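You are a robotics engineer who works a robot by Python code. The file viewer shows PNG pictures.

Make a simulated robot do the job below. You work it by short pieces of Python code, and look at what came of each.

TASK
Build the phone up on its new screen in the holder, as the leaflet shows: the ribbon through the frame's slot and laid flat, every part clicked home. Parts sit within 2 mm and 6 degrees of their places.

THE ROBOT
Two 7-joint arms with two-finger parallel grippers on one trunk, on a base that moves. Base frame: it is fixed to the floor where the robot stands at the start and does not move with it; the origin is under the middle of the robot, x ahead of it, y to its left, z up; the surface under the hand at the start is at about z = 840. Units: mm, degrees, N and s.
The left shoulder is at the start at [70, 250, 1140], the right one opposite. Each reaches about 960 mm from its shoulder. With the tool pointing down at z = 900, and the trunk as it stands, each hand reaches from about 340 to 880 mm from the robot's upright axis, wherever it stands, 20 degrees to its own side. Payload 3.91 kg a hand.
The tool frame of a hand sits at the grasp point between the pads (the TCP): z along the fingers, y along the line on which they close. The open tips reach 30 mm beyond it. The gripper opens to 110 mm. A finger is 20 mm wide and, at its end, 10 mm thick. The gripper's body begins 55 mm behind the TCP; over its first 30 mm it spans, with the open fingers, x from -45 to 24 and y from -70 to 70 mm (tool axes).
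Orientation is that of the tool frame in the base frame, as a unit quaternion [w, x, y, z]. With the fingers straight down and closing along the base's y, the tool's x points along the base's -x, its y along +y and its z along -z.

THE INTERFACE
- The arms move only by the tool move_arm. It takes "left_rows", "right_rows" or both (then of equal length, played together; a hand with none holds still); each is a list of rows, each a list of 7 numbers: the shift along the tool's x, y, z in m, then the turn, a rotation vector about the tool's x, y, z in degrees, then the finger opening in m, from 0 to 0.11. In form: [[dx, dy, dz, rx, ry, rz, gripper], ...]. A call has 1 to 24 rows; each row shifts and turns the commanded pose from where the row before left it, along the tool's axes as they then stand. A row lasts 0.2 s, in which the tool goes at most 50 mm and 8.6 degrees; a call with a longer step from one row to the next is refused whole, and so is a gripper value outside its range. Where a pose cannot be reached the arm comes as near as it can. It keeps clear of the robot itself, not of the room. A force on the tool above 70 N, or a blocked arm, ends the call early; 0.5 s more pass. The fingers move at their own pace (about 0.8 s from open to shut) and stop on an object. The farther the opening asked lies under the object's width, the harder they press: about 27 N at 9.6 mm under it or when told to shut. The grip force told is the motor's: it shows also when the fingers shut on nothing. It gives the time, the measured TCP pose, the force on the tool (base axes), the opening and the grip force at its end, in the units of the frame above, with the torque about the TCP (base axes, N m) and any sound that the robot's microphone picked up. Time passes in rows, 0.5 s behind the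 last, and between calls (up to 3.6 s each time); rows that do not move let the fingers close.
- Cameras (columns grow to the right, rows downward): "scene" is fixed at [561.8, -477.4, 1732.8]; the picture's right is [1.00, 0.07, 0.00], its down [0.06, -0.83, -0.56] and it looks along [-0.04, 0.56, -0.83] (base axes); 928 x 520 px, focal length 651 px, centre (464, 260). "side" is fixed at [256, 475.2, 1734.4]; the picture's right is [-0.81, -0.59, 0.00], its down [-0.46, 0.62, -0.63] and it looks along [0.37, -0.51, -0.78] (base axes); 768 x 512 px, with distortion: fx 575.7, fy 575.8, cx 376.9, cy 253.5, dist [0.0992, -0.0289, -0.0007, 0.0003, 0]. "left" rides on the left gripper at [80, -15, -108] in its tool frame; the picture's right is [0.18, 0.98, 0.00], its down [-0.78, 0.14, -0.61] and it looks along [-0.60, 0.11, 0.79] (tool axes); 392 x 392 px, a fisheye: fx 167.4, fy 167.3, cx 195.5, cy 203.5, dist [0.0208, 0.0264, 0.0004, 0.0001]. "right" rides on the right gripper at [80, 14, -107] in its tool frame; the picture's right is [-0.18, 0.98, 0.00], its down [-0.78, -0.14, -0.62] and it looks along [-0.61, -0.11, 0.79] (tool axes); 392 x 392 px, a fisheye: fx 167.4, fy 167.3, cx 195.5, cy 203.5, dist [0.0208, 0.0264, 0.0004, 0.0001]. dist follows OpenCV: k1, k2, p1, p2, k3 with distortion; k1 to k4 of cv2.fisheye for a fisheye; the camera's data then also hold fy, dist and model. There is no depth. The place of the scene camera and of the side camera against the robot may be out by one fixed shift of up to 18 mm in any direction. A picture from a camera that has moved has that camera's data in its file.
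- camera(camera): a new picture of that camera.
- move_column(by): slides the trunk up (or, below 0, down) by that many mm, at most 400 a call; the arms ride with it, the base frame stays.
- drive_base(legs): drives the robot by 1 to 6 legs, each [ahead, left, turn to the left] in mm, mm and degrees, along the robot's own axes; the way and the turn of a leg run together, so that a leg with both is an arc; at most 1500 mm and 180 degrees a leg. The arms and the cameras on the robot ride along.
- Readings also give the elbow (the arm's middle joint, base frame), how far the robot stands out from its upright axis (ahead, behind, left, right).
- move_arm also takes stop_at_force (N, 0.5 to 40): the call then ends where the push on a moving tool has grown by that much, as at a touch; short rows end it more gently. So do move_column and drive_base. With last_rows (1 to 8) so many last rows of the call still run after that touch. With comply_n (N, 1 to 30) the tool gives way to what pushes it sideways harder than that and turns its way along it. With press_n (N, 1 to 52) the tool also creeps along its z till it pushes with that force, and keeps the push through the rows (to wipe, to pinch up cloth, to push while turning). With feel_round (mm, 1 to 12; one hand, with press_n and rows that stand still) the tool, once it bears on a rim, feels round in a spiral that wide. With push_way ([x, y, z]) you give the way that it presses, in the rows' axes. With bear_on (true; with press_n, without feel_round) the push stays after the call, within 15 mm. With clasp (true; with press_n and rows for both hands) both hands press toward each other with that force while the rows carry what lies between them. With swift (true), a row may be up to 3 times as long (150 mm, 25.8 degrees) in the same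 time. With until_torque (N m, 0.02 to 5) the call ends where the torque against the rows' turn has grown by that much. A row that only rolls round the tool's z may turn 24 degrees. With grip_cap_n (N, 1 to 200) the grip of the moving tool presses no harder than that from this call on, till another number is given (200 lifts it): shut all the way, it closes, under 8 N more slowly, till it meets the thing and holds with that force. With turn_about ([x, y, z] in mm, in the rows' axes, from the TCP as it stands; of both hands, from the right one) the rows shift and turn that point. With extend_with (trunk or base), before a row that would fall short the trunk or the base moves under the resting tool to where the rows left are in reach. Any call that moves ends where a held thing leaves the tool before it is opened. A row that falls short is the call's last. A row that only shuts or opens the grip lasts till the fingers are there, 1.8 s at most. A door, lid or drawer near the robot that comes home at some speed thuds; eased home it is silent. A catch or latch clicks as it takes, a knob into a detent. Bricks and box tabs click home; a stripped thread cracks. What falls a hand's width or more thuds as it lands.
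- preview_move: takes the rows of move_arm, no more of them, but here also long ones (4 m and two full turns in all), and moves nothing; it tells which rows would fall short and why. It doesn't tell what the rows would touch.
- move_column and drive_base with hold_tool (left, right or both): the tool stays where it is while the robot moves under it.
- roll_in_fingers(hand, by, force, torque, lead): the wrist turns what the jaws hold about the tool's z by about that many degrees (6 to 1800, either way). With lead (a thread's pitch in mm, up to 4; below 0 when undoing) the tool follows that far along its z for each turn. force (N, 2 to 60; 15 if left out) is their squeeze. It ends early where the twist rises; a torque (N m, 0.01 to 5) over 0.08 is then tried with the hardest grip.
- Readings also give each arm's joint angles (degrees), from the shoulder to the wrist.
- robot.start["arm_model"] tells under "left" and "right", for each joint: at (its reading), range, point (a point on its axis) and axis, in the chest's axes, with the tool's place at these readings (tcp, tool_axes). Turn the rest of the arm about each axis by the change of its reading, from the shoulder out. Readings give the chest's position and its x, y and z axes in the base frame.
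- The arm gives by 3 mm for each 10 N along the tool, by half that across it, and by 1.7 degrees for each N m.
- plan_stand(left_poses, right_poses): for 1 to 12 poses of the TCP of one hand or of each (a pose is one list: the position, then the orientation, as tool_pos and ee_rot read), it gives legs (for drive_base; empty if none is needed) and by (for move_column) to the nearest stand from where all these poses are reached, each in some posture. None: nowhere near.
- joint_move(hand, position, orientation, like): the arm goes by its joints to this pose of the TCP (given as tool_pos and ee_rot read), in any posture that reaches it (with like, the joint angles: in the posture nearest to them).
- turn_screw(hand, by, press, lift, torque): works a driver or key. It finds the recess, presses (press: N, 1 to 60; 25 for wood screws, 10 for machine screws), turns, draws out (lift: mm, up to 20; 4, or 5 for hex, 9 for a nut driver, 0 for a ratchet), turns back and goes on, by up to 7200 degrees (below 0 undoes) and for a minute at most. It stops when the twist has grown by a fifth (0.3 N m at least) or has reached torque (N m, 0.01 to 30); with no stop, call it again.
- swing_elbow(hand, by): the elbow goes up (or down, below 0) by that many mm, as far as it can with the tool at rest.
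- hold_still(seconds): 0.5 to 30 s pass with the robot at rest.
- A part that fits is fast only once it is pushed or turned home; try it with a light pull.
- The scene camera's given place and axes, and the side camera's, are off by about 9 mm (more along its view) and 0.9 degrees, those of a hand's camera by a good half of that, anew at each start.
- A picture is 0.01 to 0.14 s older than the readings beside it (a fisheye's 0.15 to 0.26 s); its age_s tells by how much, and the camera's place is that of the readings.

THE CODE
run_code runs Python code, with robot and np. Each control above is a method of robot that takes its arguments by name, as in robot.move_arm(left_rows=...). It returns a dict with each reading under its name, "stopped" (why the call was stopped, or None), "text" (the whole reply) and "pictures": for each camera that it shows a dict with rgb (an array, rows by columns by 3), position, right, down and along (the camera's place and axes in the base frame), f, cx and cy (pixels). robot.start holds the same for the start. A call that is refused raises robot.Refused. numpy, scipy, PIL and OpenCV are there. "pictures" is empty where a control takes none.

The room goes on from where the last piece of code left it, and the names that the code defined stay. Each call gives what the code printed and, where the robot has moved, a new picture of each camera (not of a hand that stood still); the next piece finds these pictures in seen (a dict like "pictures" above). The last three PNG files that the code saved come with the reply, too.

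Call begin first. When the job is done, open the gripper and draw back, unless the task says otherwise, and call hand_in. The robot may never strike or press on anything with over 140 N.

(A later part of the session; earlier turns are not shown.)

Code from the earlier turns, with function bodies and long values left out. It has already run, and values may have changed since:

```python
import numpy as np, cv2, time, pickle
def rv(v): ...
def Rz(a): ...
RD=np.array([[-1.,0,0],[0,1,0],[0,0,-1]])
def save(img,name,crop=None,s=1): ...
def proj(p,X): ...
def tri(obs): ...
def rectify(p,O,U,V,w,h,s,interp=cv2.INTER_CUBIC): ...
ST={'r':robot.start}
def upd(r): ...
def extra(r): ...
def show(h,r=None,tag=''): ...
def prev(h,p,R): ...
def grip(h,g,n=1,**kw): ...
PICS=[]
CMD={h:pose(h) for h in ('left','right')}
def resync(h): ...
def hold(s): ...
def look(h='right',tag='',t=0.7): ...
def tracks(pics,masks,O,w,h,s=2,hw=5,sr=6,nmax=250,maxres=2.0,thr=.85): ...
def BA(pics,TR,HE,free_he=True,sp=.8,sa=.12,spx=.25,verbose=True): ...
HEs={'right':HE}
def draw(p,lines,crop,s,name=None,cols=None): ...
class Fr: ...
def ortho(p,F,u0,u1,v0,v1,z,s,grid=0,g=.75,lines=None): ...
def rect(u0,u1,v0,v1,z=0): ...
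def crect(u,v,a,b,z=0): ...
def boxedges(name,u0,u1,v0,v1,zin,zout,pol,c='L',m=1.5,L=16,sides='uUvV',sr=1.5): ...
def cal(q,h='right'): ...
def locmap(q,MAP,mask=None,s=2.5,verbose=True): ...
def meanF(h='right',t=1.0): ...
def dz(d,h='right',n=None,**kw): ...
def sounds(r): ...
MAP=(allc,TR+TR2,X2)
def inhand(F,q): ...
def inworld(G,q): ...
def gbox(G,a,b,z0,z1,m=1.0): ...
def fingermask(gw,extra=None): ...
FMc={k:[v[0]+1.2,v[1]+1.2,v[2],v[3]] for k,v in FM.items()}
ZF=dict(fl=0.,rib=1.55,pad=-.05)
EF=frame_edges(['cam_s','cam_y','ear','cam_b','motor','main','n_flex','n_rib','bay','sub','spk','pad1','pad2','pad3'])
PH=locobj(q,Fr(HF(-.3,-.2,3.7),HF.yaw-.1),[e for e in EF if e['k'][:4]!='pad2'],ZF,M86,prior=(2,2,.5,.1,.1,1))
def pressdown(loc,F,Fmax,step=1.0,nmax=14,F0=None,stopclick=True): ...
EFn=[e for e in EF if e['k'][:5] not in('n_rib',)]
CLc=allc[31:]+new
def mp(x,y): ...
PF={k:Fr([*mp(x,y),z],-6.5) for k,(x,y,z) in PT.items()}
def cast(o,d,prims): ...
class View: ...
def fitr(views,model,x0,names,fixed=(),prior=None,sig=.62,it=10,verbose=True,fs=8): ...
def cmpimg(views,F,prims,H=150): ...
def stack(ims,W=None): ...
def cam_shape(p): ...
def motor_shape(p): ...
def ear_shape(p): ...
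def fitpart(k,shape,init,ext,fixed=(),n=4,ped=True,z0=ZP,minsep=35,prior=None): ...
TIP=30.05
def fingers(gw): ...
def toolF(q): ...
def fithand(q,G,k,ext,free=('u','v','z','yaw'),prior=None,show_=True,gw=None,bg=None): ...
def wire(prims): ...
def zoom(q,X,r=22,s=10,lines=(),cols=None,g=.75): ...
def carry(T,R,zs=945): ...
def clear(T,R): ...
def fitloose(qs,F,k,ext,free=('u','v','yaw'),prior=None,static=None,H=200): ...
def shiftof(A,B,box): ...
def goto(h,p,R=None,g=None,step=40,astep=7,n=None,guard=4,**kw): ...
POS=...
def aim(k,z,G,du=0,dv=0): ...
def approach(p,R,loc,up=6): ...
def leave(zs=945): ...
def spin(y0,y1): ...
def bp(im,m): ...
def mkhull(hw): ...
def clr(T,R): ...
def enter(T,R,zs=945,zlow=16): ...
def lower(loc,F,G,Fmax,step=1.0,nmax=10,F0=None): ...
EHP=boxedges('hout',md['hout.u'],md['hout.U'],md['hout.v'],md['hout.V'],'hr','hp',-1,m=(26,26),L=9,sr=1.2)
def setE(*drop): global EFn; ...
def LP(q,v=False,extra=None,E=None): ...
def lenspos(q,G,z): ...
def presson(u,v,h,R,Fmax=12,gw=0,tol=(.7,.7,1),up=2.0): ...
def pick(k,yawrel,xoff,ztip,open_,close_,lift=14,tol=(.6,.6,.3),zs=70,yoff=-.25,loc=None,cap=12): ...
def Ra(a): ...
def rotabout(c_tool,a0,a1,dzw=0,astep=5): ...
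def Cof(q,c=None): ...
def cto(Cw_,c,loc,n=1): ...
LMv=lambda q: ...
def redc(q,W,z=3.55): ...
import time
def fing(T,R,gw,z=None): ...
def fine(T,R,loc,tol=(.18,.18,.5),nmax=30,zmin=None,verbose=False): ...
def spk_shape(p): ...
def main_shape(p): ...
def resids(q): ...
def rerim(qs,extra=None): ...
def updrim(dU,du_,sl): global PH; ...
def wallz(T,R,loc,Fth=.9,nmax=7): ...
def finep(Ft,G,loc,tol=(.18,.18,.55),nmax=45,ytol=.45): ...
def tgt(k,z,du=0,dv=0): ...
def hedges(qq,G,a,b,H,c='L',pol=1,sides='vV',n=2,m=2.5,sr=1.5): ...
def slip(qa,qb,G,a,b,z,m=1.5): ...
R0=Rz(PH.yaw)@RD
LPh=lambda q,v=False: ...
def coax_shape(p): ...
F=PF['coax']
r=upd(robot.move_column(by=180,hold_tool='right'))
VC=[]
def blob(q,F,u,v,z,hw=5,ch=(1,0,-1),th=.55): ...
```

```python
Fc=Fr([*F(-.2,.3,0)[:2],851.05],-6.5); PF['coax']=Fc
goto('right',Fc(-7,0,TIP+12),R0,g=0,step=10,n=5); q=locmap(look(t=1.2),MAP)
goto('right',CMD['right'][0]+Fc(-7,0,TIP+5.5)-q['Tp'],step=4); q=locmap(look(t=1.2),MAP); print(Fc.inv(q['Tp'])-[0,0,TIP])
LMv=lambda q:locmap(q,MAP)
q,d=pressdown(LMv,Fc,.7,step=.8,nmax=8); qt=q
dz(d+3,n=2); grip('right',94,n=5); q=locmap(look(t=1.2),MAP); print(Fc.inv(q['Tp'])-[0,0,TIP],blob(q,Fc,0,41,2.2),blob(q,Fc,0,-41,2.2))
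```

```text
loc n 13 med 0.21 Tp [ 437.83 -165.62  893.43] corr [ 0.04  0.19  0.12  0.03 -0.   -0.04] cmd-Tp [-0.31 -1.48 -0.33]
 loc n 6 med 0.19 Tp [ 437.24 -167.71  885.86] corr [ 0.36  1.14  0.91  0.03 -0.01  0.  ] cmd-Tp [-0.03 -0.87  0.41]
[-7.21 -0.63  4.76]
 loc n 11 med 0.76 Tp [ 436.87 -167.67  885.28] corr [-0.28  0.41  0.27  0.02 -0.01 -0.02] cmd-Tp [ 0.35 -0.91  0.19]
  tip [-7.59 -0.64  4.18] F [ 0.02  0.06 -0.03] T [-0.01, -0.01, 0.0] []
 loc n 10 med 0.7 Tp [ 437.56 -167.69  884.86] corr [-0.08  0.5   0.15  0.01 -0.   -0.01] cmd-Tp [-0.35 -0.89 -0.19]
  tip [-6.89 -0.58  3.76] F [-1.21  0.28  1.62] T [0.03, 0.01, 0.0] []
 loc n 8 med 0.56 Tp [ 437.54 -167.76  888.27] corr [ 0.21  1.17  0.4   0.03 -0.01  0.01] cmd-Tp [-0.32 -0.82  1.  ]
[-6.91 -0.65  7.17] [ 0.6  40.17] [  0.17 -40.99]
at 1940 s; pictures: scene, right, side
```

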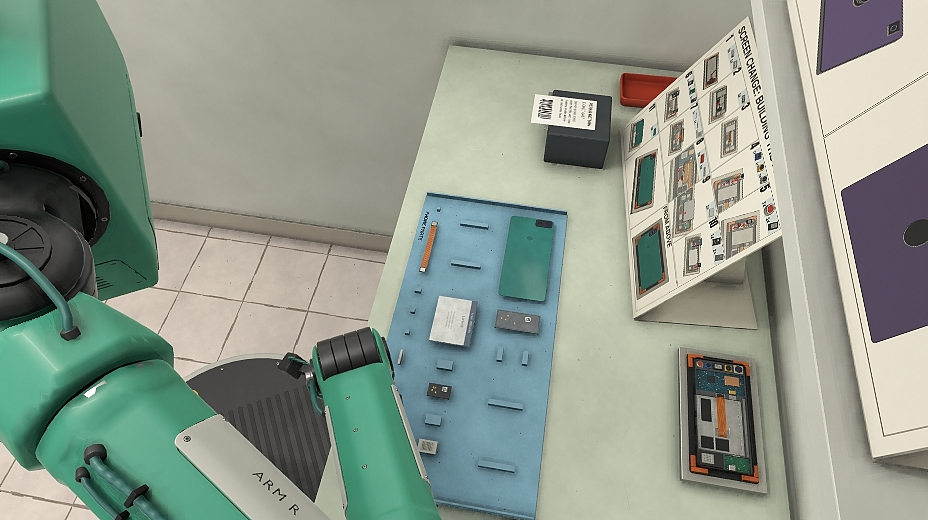

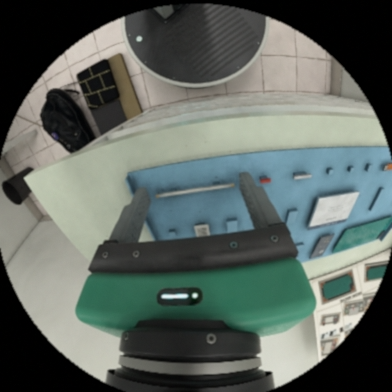

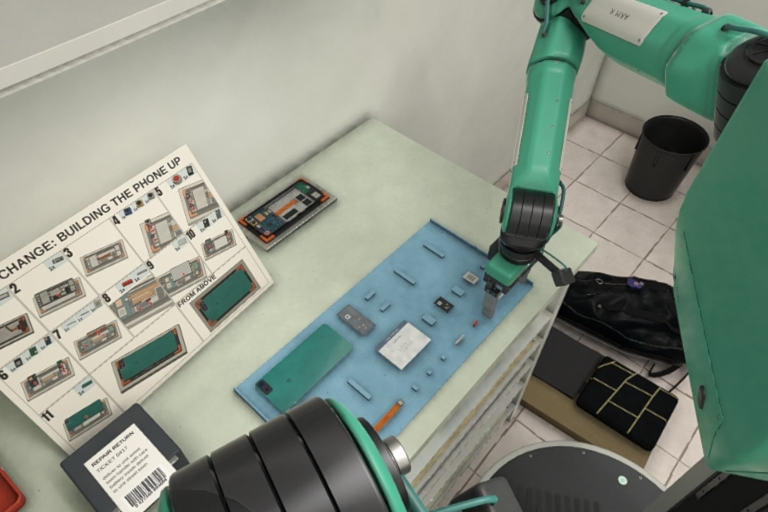

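```python
raw=[PICS[i] for i in range(VC[0]['id'],len(PICS))]; print([(p_['id'],p_['gw']) for p_ in raw])
pics=[cal(p_) for p_ in raw]; masks=[fingermask(p_['gw']) for p_ in raw]
t0=time.time()
TRK=tracks(pics,masks,np.array([405,-275,847.]),190,380,s=2,hw=5,sr=6,nmax=300,maxres=2.2,thr=.88)
he,pb,XB,dd=BA(pics,TRK,HEs['right'],free_he=False)
print(len(TRK),time.time()-t0); print(np.round(dd,2))
MAP2=(pb,TRK,XB)
print(np.round(np.percentile(XB[:,2],[5,15,25,50,75,85,95]),1))
for p_ in pb: print(p_['id'],Fc.inv(p_['Tp'])-[0,0,TIP],blob(p_,Fc,0,41,2.2),blob(p_,Fc,0,-41,2.2))
save(draw(pb[-1],[[x] for x in XB],(0,0,392,392),3),'a.png')
```

```text
[(887, 0.0), (888, 0.0), (889, 0.0), (890, 95.3), (891, 95.3), (892, 53.3), (893, 17.1), (894, 0.0), (895, 0.0), (896, 93.7)]
BA obs 996 pts 213 median px 0.192 he [  88.74   17.64 -113.4 ] drot [ 0.  0. -0.] pose sd [0.42 0.49 0.54 0.05 0.08 0.07]
213 5.398106336593628
[[-0.16 -0.36  0.14 -0.03  0.04 -0.13]
 [-0.42 -0.19  0.72  0.   -0.01 -0.05]
 [ 0.68 -0.04  0.66  0.01  0.18  0.04]
 [-0.5  -0.35  0.55  0.04  0.05 -0.02]
 [ 0.16  0.7  -0.24  0.04  0.06  0.03]
 [-0.4  -0.78 -0.35  0.1  -0.09 -0.02]
 [ 0.6   0.82 -0.21 -0.01 -0.08 -0.06]
 [ 0.37 -0.27 -0.85 -0.    0.01  0.14]
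 [ 0.04 -0.04 -0.74 -0.05 -0.02  0.06]
 [-0.37  0.52  0.32 -0.1  -0.06  0.04]]
[839.2 841.5 843.6 849.3 852.1 853.5 854.5]
887 [135.17  -5.78  16.45] [ 0.09 40.23] [ -0.17 -41.87]
888 [105.91  -5.17  18.03] [ 0.09 39.99] [ -0.   -41.79]
889 [76.88 -5.25 17.22] [ 0.04 39.98] [  0.07 -41.84]
890 [41.68 -4.55 17.45] [-0.03 39.65] [ -0.11 -40.7 ]
891 [11.54 -4.05 17.71] [ 0.12 39.42] [  0.04 -41.09]
892 [-7.19  0.49 11.86] [ 2.98 37.82] [ -2.34 -41.5 ]
893 [-6.93 -0.92  3.64] [-0.   39.75] [ -0.2 -41. ]
894 [-6.86 -1.25  3.06] [ 0.17 39.74] [  0.19 -41.1 ]
895 [-6.71 -1.1   2.87] [ 0.58 39.9 ] [  0.15 -41.03]
896 [-7.4  -1.36  7.09] [ 0.01 39.33] [ -0.25 -41.8 ]
at 1940 s; pictures: a.png
```

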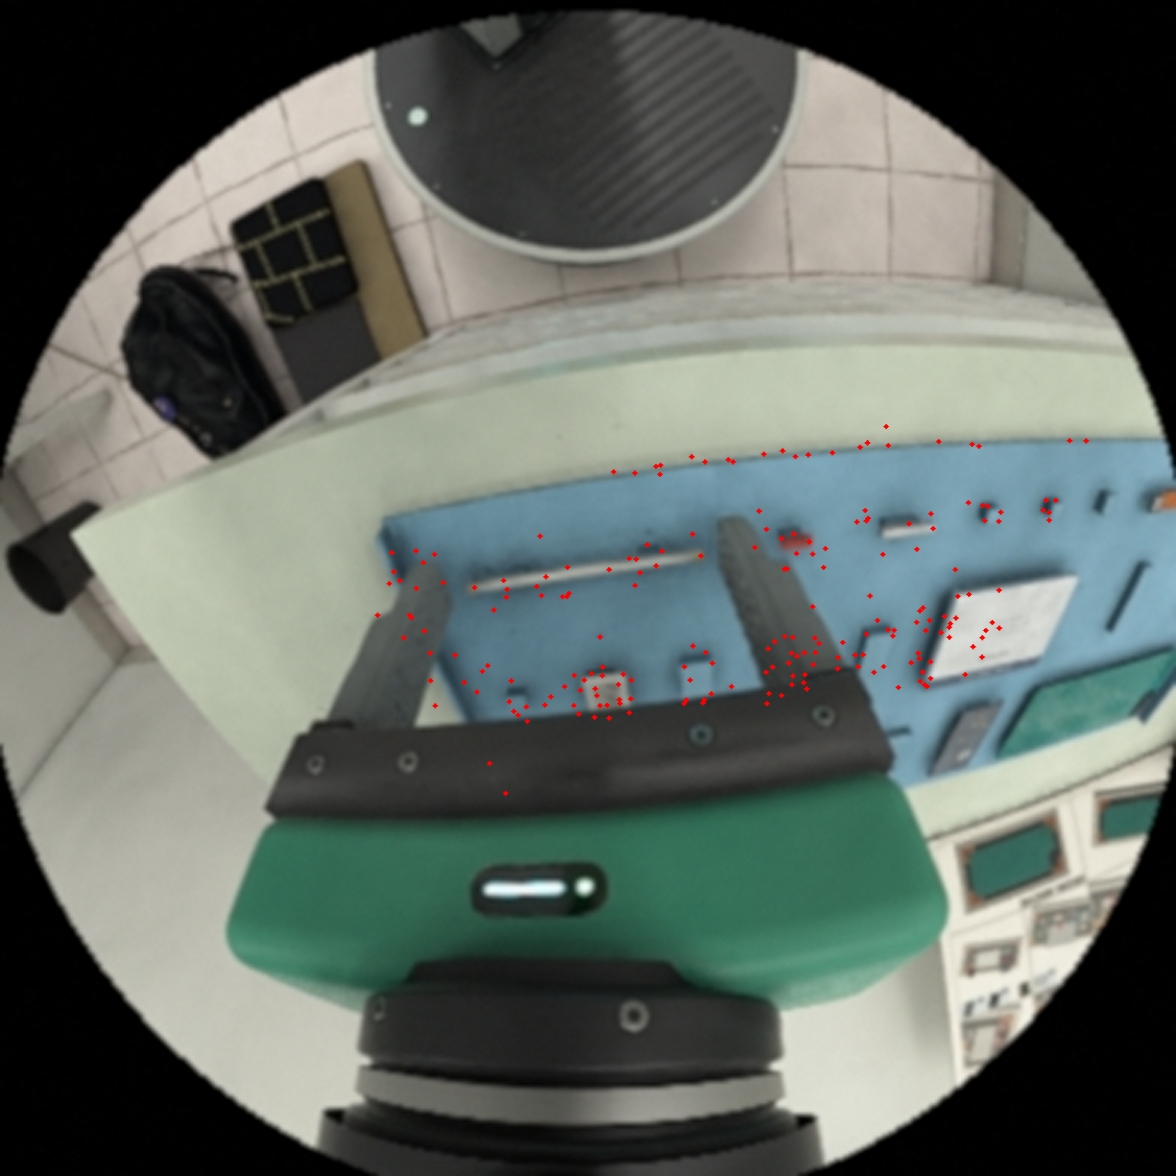

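```python
LM2=lambda q:locmap(q,MAP2,verbose=False)
Fc2=Fr(Fc(0,-.9,0),Fc.yaw)
T=Fc2(0,0,1.1+TIP)-R0@[-7.6,-.25,0]; R=Rz(Fc2.yaw)@RD
q=locmap(look(),MAP2); goto('right',CMD['right'][0]+T+[0,0,.6]-q['Tp'],step=2)
q,ok=fine(T,R,LM2,tol=(.25,.6,.25),nmax=30); locmap(PICS[-1],MAP2)
Gpre=inhand(Fc2,q); print(Gpre); qpre=q
if ok:
    r=grip('right',0,n=3,grip_cap_n=6); q0=LM2(look()); show('right'); print(inhand(Fc2,q0))
    dz(12,n=4); q1=LM2(look()); show('right')
    G=Fr([Gpre.o[0],-.25,Gpre.o[2]],R=R0.T@PH.R)
    save(np.vstack([ortho(qq,inworld(G,qq),-12,12,-56,56,2.4,9,grid=5,lines=[crect(0,0,3.2,85)]) for qq in (qpre,q0,q1)]),'a.png')
```

```text
loc n 46 med 0.42 Tp [ 437.22 -168.44  887.91] corr [-0.12  0.48  0.05 -0.03 -0.01  0.07] cmd-Tp [ 0.   -0.14  1.36]
  fine ok after 2 err(tool) [-0.08 -0.56  0.14]
 loc n 43 med 0.43 Tp [ 436.84 -167.1   882.34] corr [ 0.33  0.09 -0.33 -0.02 -0.01  0.05] cmd-Tp [ 0.02 -0.31  0.19]
Fr([-7.55 -0.86 31.32] yaw 179.90)
 right p [ 436.2 -167.8  883.5] rot [ 0.   -0.11 -6.65] F [-0.5  1.3  1.9] w 85.3 g 7.4 |  
Fr([-8.1  -0.07 31.39] yaw 179.86)
 right p [ 437.8 -167.5  893.4] rot [ 0.   -0.11 -6.77] F [ 0.7 -0.6 -0.2] w 85.3 g 8.0 |
at 1952 s; pictures: scene, right, side, a.png
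```

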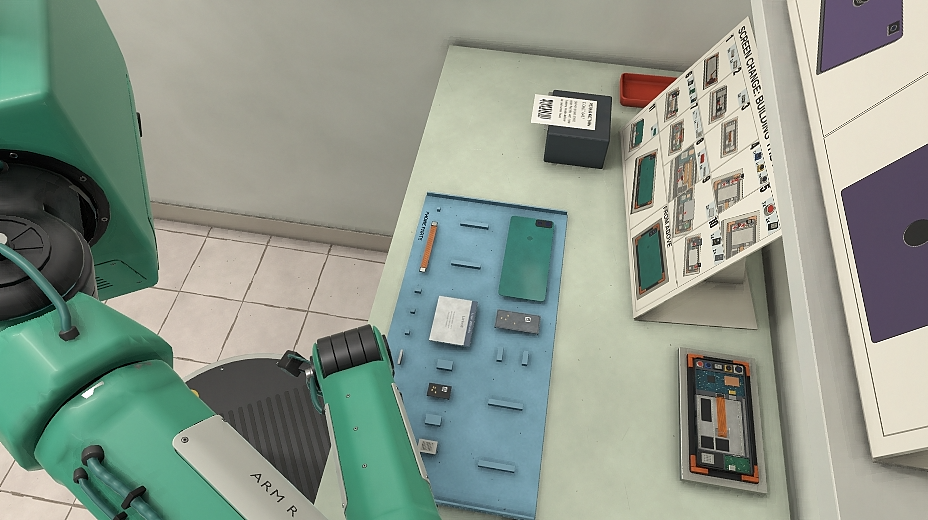

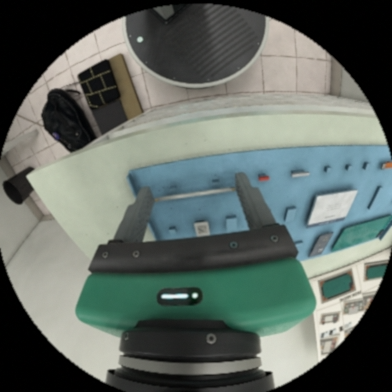

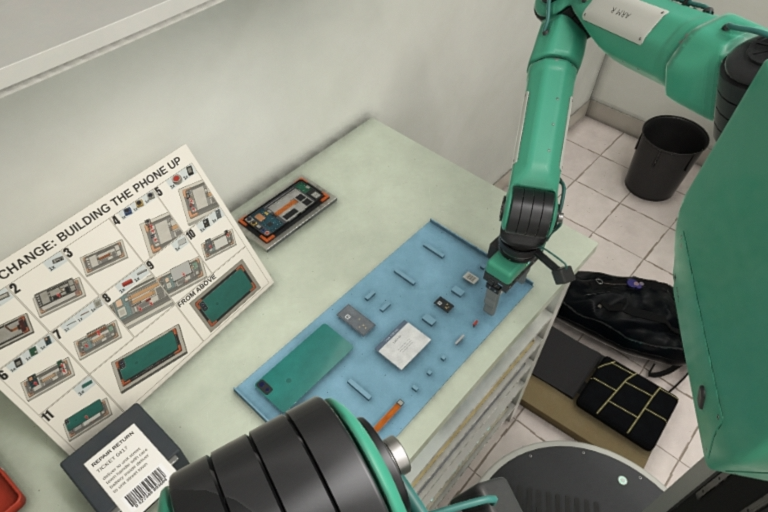

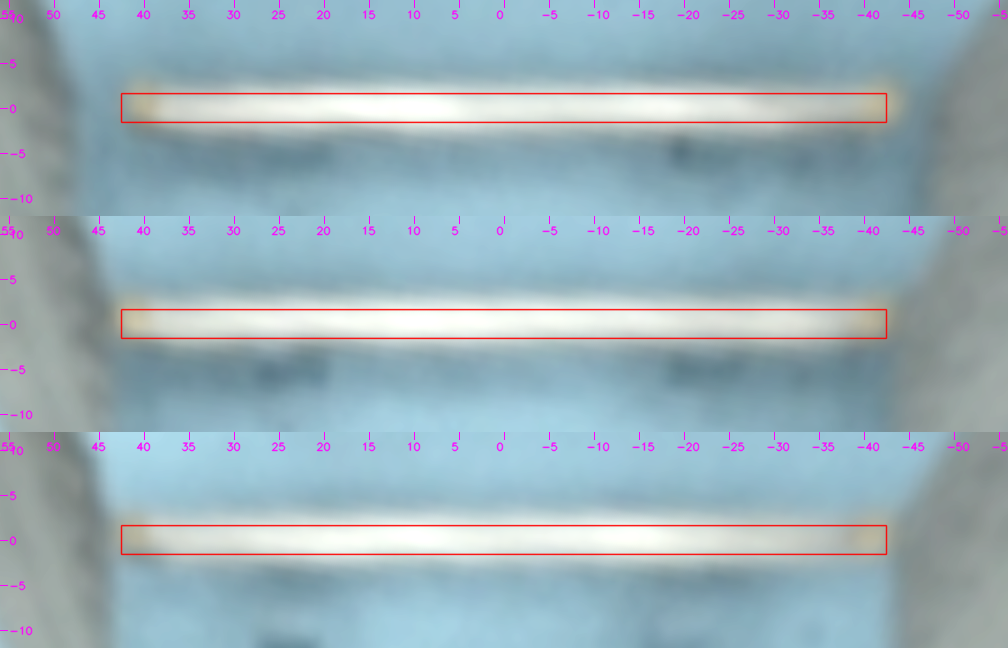

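```python
for qq in (qpre,q0,q1): print(hedges(qq,G,3.2,85,2.3,c='L',pol=1,sides='uU',n=4,m=6))
dz(50,n=4); goto('right',[580,-150,945],R0,step=20)
r=upd(robot.move_column(by=-180,hold_tool='right')); print(r['stopped'],extra(r)); resync('right'); resync('left'); show('right'); print(ST['r']['chest position'])
goto('right',[580,-150,945],R0)
qq=cal(look()); print(hedges(qq,G,3.2,85,2.3,c='L',pol=1,sides='uU',n=4,m=6))
POS['coax']=(32.2,-13.6); T,R=aim('coax',1,G); print(PH.inv(T),clr(T,R),prev('right',T,R))
```

```text
{'u': [1.05, 1.31, 1.22, 1.18], 'U': [0.44, 0.52, 0.43, 0.3]}
{'u': [1.41, nan, nan, nan], 'U': [0.76, 0.95, 0.83, 0.81]}
{'u': [0.95, 1.34, 1.33, 1.26], 'U': [0.71, 0.88, 0.79, 0.61]}
None []
 right p [ 581.9 -151.5  943.8] rot [ 0.   -0.11 -6.54] F [ 0.   1.2 -0.6] w 85.3 g 7.6 |  
[65.3, -54.3, 1146.4]
{'u': [1.33, 1.13, 1.3, 1.13], 'U': [0.68, 0.77, 0.7, 0.43]}
[ 24.65 -13.35  32.32] (np.float64(104.06889234434672), np.float64(11.34731103296086)) every row is in reach
at 1960 s; pictures: scene, right, left, side
```

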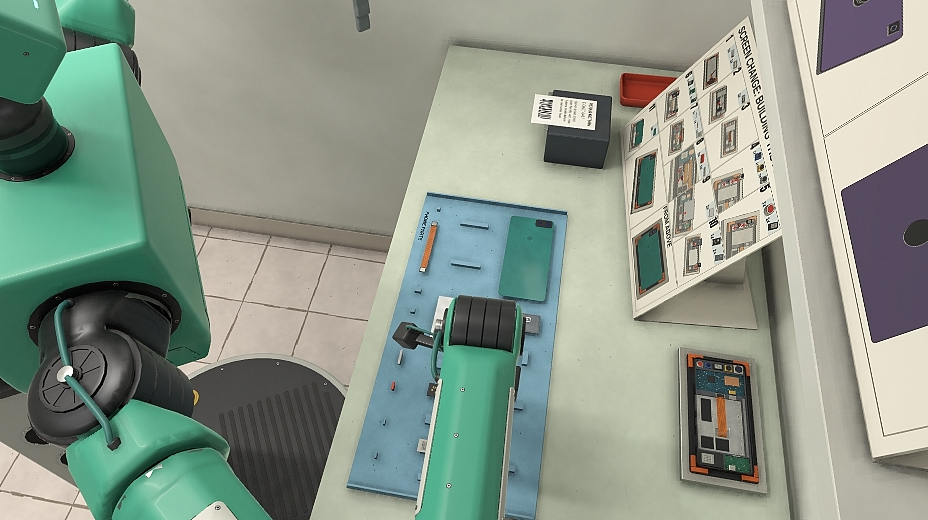

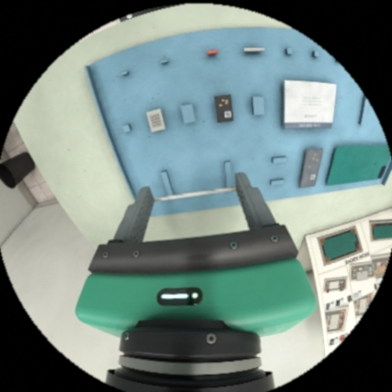

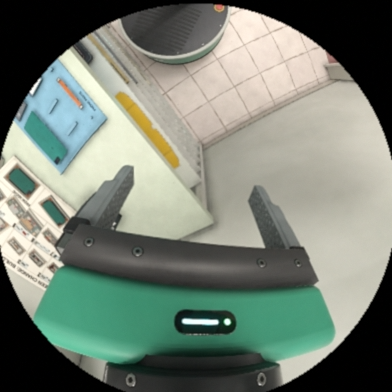

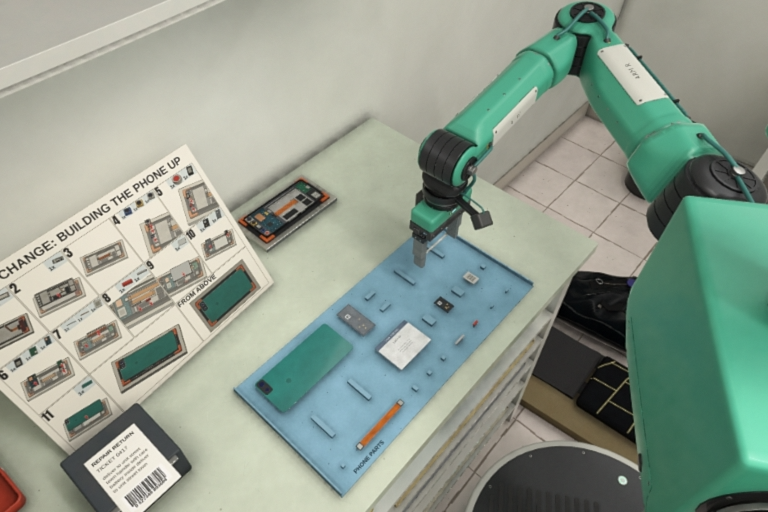

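```python
for qq_ in (qpre,q0,q1,qq): W=inworld(G,qq_); print(blob(qq_,W,0,41,2.2,hw=3.5),blob(qq_,W,0,-41,2.2,hw=3.5))
G=Fr([-8.05,-.2,31.32],R=R0.T@PH.R)
# add the fitted boards' features to the phone locator
EB=boxedges('cu',.1+6.65,.1+26.95,48.1-.2-2.1,48.1-.2+12.1,'c','t',1,m=2,L=14,sr=1.2,c='R')+boxedges('k',.1-17.6,.1-6.7,47.9-1.46,47.9+9.37,'t','t',1,m=2,L=14,sr=1.2,c='R')
ZF.update(t=.92,c=2.25); EXTRA=list(EB)
def setE(*drop):
    global EFn
    EFn=[e for e in EF+EXTRA if e['k'].split('.')[0] not in drop]+EHP
DROP=['n_rib','cam_b','cam_y','cam_s','motor','ear','spk','sub','main']; setE(*DROP)
LPh=lambda q,v=False:LP(q,v,extra=[gbox(G,3.2,85.3,0,2.5)])
T,R=aim('coax',9,G,du=-5)
enter(T+[0,0,6],R,zlow=14)
approach(T,R,LPh,up=3)
q=LPh(look(),True); resids(q); W=inworld(G,q); print(PH.inv(W.o),W.yaw-PH.yaw,blob(q,W,0,41,2.2,hw=3.5),blob(q,W,0,-41,2.2,hw=3.5))
save(np.vstack([ortho(q,PH,10,46,-70,42,1.8,9,grid=5,lines=[rect(*FMc[k]) for k in ('coax','n_flex','bay')]),ortho(q,PH,10,46,-70,42,1.8,9,grid=5),ortho(q,W,-8,8,-56,56,2.2,9,grid=5,lines=[crect(0,0,3.2,85.2)])]),'a.png')
```

```text
[ 0.36 39.66] [  0.36 -41.68]
[ 0.66 41.08] [  0.57 -40.94]
[ 0.71 40.93] [  0.54 -40.85]
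[ 0.64 41.  ] [  0.48 -40.63]
approach [-0.11 -0.3  -3.74]
 LP [ 18.54 -13.24  40.79] (35, 22) res 0.057 off [0.59 0.   0.44]
   n_flex.u [-0.25]
   n_flex.U [0.13]
   bay.v [-0.11, -0.25, -0.26, -0.25]
   bay.V [-0.01, 0.07, 0.12, 0.37]
   pad1.u [0.1, 0.1]
   pad1.U [-0.23, -0.26]
   pad1.v [0.0]
   pad1.V [-0.23]
   pad2.u [0.81]
   pad2.U [0.07]
   pad2.v [0.01]
   pad2.V [-0.39]
   pad3.u [0.4]
   pad3.U [0.04]
   pad3.v [0.0]
   pad3.V [-0.34]
   cu.u [0.04]
   cu.V [0.28]
   k.u [0.22]
   k.U [0.03]
   k.v [0.06]
   k.V [-0.01]
   hout.u [0.08, -0.02, -0.02, -0.07, 0.03, 0.03, 0.02, 0.01, -0.04, 0.01, 0.01, 0.01, 0.01, 0.0]
   hout.U [-0.17, -0.36, -0.32, -0.37, -0.18, -0.05, -0.05, -0.05, -0.07, -0.05]
   hout.v [0.15, 0.15, 0.12, 0.08]
   hout.V [0.08, 0.07, -0.0, 0.0]
[ 26.79 -13.63   9.52] -0.12921245292805317 [ 0.97 41.13] [  0.73 -41.39]
at 1970 s; pictures: scene, right, side, a.png
```

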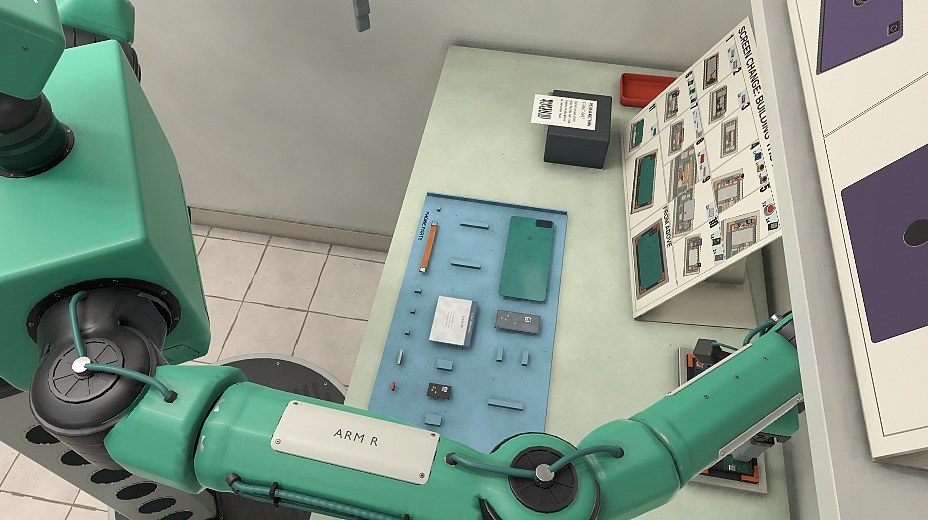

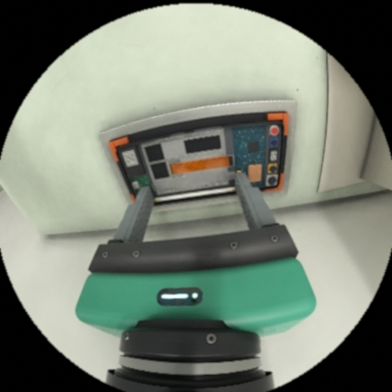

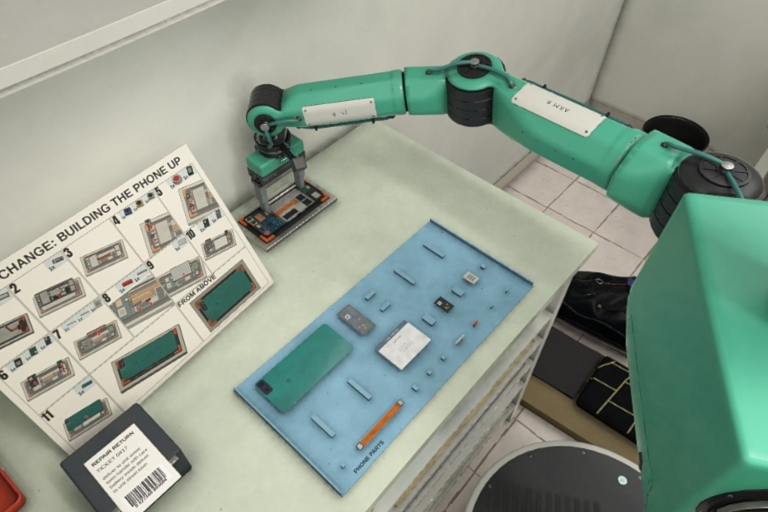

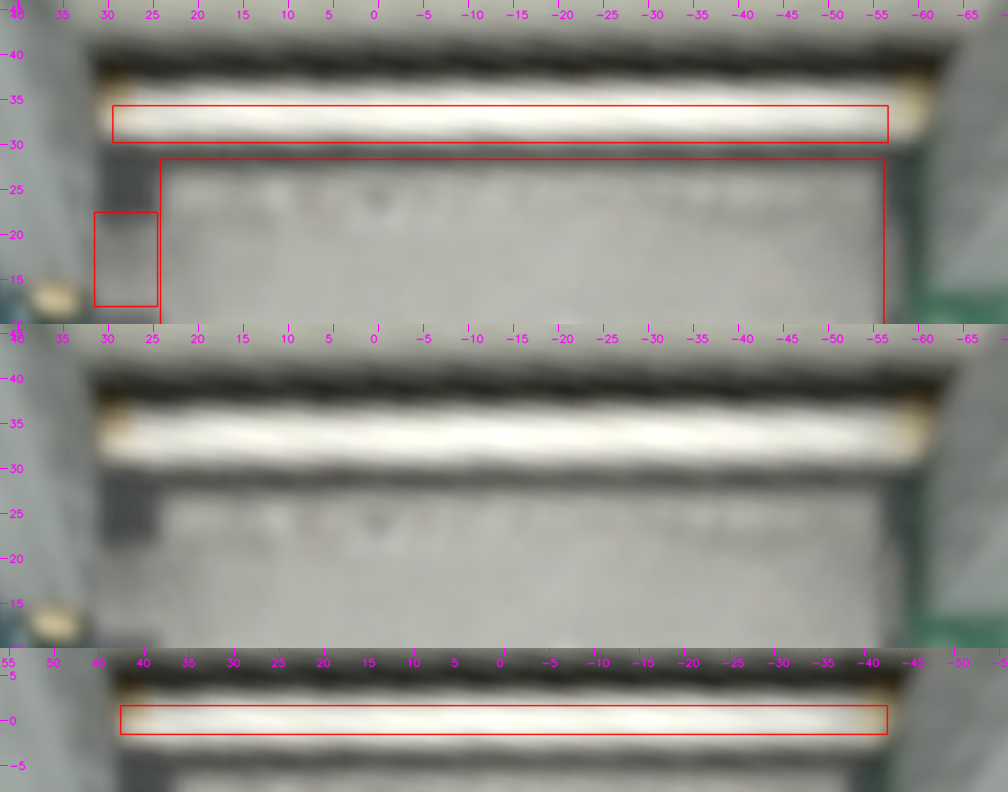

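```python
G=Fr([-8.42,-.2,31.32],R=R0.T@PH.R); qref=q
q,ok=finep(tgt('coax',4.0,du=-5.8,dv=-1.7),G,LPh,tol=(.5,.5,.7),nmax=10,ytol=.2)
F0=meanF(t=1.2); q,d=pressdown(LPh,PH,.9,step=.7,nmax=7,F0=F0); W=inworld(G,q); print('part',PH.inv(W.o),W.yaw-PH.yaw); dz(2.5)
q=LPh(look(t=1.2),True); W=inworld(G,q); print(PH.inv(W.o),blob(q,W,0,41,2.8,hw=3.5),blob(q,W,0,-41,2.8,hw=3.5),hedges(q,G,3.2,85,2.8,c='L',pol=1,sides='uU',n=4,m=6))
save(np.vstack([ortho(q,PH,10,46,-70,42,1.8,9,grid=5,lines=[rect(*FMc[k]) for k in ('coax','n_flex','bay')]),ortho(q,PH,10,46,-70,42,1.8,9,grid=5),ortho(q,W,-8,8,-56,56,2.8,9,grid=5,lines=[crect(0,0,3.2,85.2)])]),'a.png')
```

```text
finep ok after 1 err [ 0.35  0.2  -0.28] yaw 0.14
  tip [ 17.4  -14.61   4.43] F [ 0.16 -0.24  0.05] T [0.02, -0.01, -0.02] []
  tip [ 17.41 -14.62   4.41] F [ 0.05 -0.25 -0.01] T [0.01, 0.0, -0.03] []
  tip [ 17.61 -14.79   3.13] F [ 0.1  -0.49  0.85] T [-0.01, -0.02, -0.02] []
  tip [ 16.98 -15.13   2.81] F [0.13 0.18 1.96] T [-0.05, -0.03, 0.03] []
part [ 25.48 -15.41   1.56] -0.07653348286518113
 LP [ 17.9  -15.46  34.86] (28, 18) res 0.079 off [ 0.39 -1.18 -0.59]
[ 26.39 -15.7    3.56] [-0.02 41.11] [ -0.04 -41.18] {'u': [1.13, 0.91, 0.93, 0.94], 'U': [0.09, 0.06, 0.06, 0.02]}
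at 1983 s; pictures: scene, right, side, a.png
```

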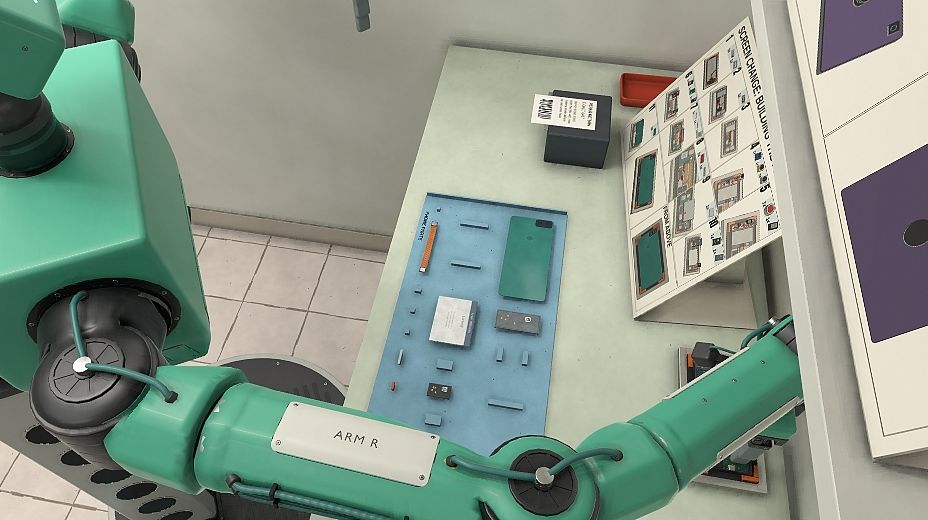

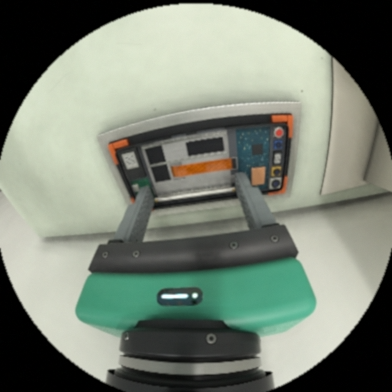

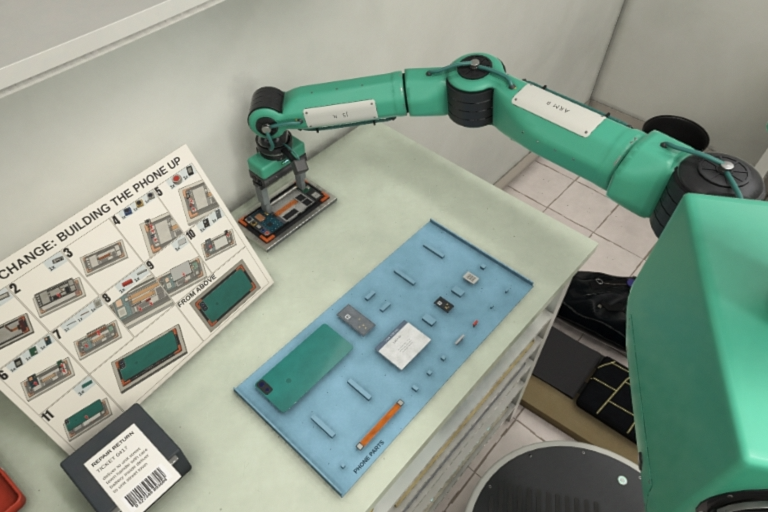

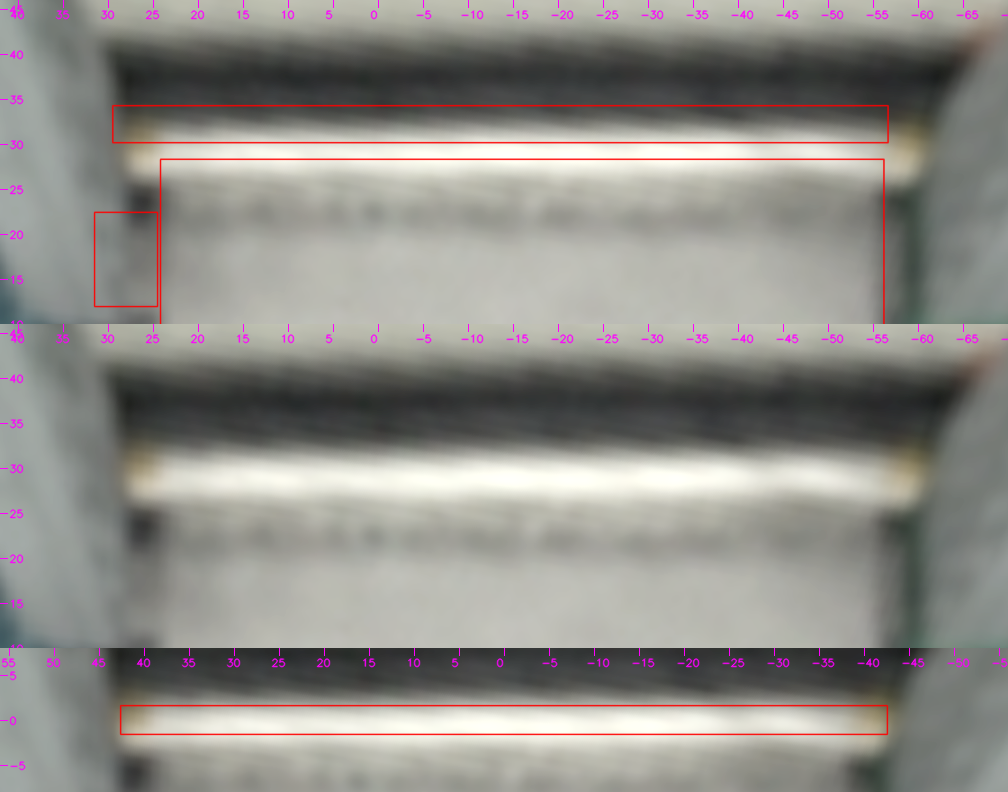

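```python
goto('right',CMD['right'][0]+tgt('coax',3.2,du=-1).o-W.o,step=2)
q,ok=finep(tgt('coax',2.7),G,LPh,tol=(.22,.22,.6),nmax=40,ytol=.17)
F0=meanF(t=1.2); q,d=pressdown(LPh,PH,1.0,step=.7,nmax=6,F0=F0); W=inworld(G,q); print('part',PH.inv(W.o),W.yaw-PH.yaw)
print(blob(q,W,0,41,2.8,hw=3.5),blob(q,W,0,-41,2.8,hw=3.5))
save(np.vstack([ortho(q,PH,10,46,-70,42,1.8,9,grid=5,lines=[rect(*FMc[k]) for k in ('coax','n_flex','bay')]),ortho(q,PH,10,46,-70,42,1.8,9,grid=5),ortho(q,W,-8,8,-56,56,2.8,9,grid=5,lines=[crect(0,0,3.2,85.2)])]),'a.png')
```

```text
finep FAILED [array([-0.03,  0.34,  0.2 , -0.3 ]), array([-0.04,  0.33,  0.16, -0.3 ]), array([-0.46,  0.61,  0.26,  0.21]), array([-0.58,  0.1 ,  0.36,  0.19]), array([-0.89,  0.57, -0.72,  0.22]), array([-0.01,  0.16,  0.48, -0.3 ]), array([-0.1 , -0.39, -0.44, -0.3 ]), array([-0.37,  0.09, -0.4 ,  0.19])]
  tip [ 23.75 -13.69   3.2 ] F [ 0.39  0.24 -0.12] T [0.03, 0.03, 0.01] []
  tip [ 23.86 -13.06   2.3 ] F [-0.14  0.03  0.27] T [0.0, 0.0, 0.01] []
  tip [ 23.4  -13.45   2.33] F [1.24 0.25 0.39] T [-0.03, -0.05, 0.04] []
  tip [ 23.48 -13.13   2.07] F [ 0.63 -0.48  2.23] T [-0.12, -0.05, 0.01] []
part [ 31.83 -13.35   0.78] -0.22180643485600893
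[-0.05 41.12] [ -0.25 -41.06]
at 2061 s; pictures: scene, right, side, a.png
```

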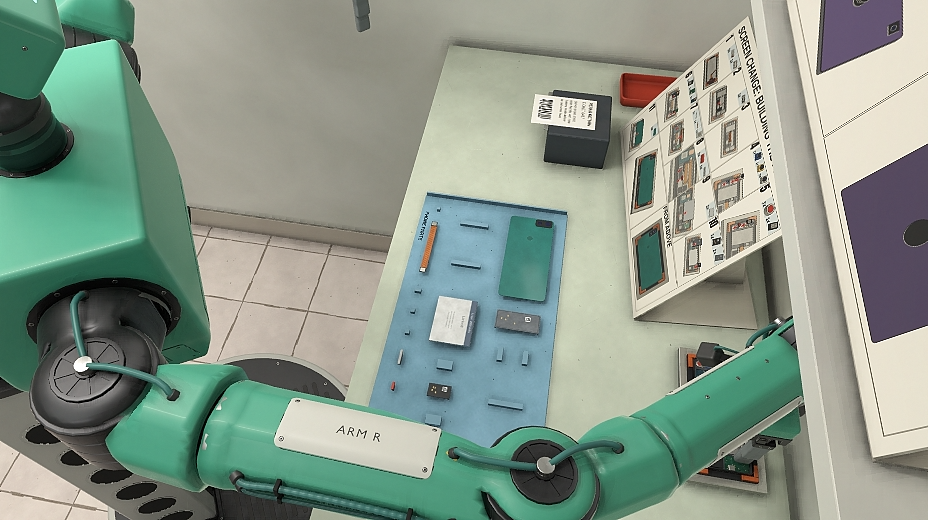

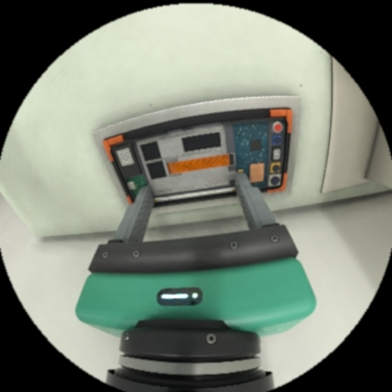

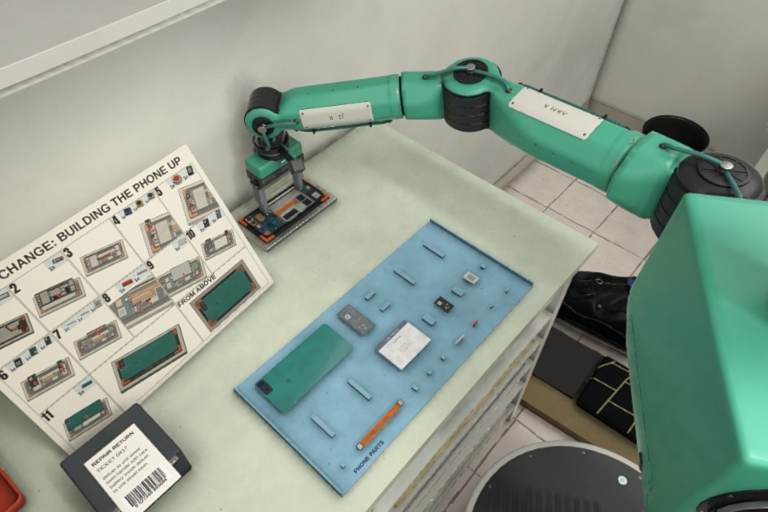

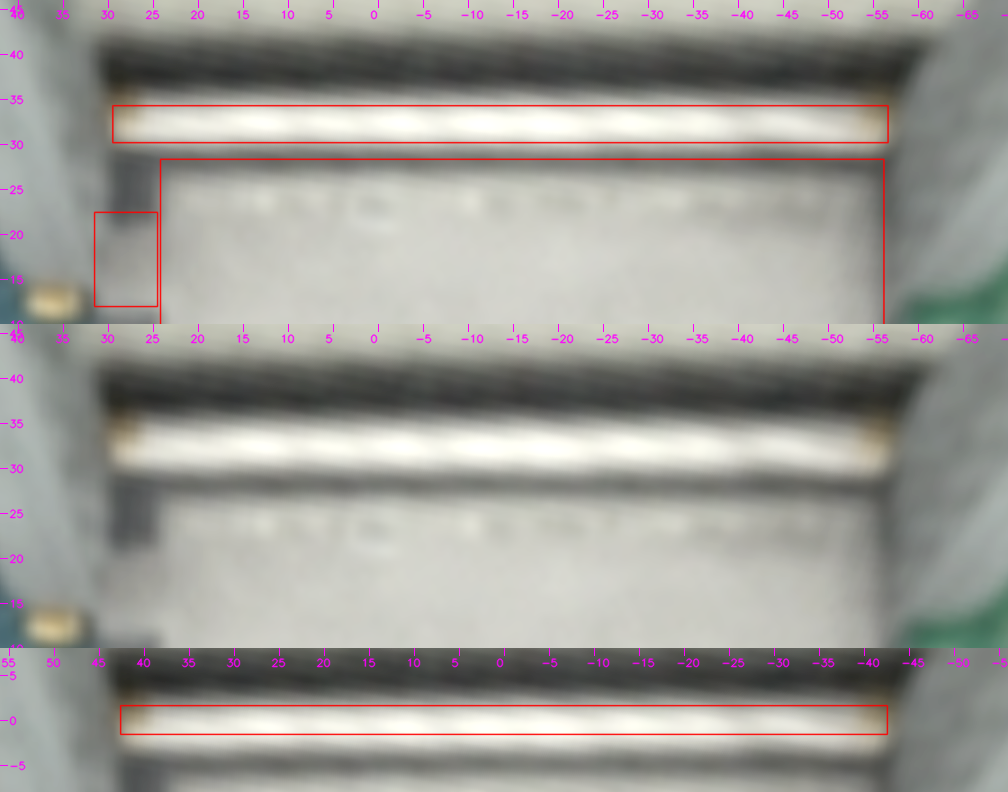

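```python
dz(.7); r=grip('right',91,n=3); print(sounds(r)); 
goto('right',CMD['right'][0]+PH.R@[-.5,0,8],n=3); q1=LP(look(),True); Wk=tgt('coax',0); print(blob(q1,Wk,0,41,2.8,hw=3.5),blob(q1,Wk,0,-41,2.8,hw=3.5))
grip('right',0,n=6,grip_cap_n=20); hold(1); print(ST['r']['right_gripper_width'])
q=presson(23.3,-13.6,3.0,R0,Fmax=9,tol=(.5,1,1),up=4.5)
goto('right',CMD['right'][0]+PH.R@[0,0,4],g=100,n=6); q2=LP(look(t=1.2),True); print(blob(q2,Wk,0,41,2.8,hw=3.5),blob(q2,Wk,0,-41,2.8,hw=3.5))
save(np.vstack([ortho(qq,PH,10,46,-70,42,2.8,9,grid=5,lines=[rect(*FMc[k]) for k in ('coax',)]) for qq in (q1,q2)]),'a.png')
```

```text
[]
 LP [ 23.24 -12.7   40.05] (38, 20) res 0.085 off [0.54 0.42 1.12]
[ 0.14 40.76] [  0.17 -41.56]
0.2
  tip [ 22.55 -13.37   6.88] F [-0.02 -0.01  0.18] T [-0.01, -0.01, 0.03] []
  tip [ 22.78 -13.76   5.87] F [0.04 0.   0.16] T [0.03, 0.0, 0.0] []
  tip [ 22.09 -13.9    4.6 ] F [0.02 0.29 0.24] T [0.05, 0.01, -0.01] []
  tip [ 22.15 -13.29   3.61] F [0.15 0.09 0.04] T [0.02, -0.01, 0.02] []
  tip [ 22.33 -13.36   3.21] F [-0.17 -0.57  2.86] T [0.03, -0.02, -0.02] ['heard: snap']
 LP [ 22.   -13.03  45.67] (40, 24) res 0.095 off [ 0.64 -0.28  0.36]
[ 0.37 40.92] [  0.3  -41.34]
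at 2086 s; pictures: scene, right, side, a.png
```

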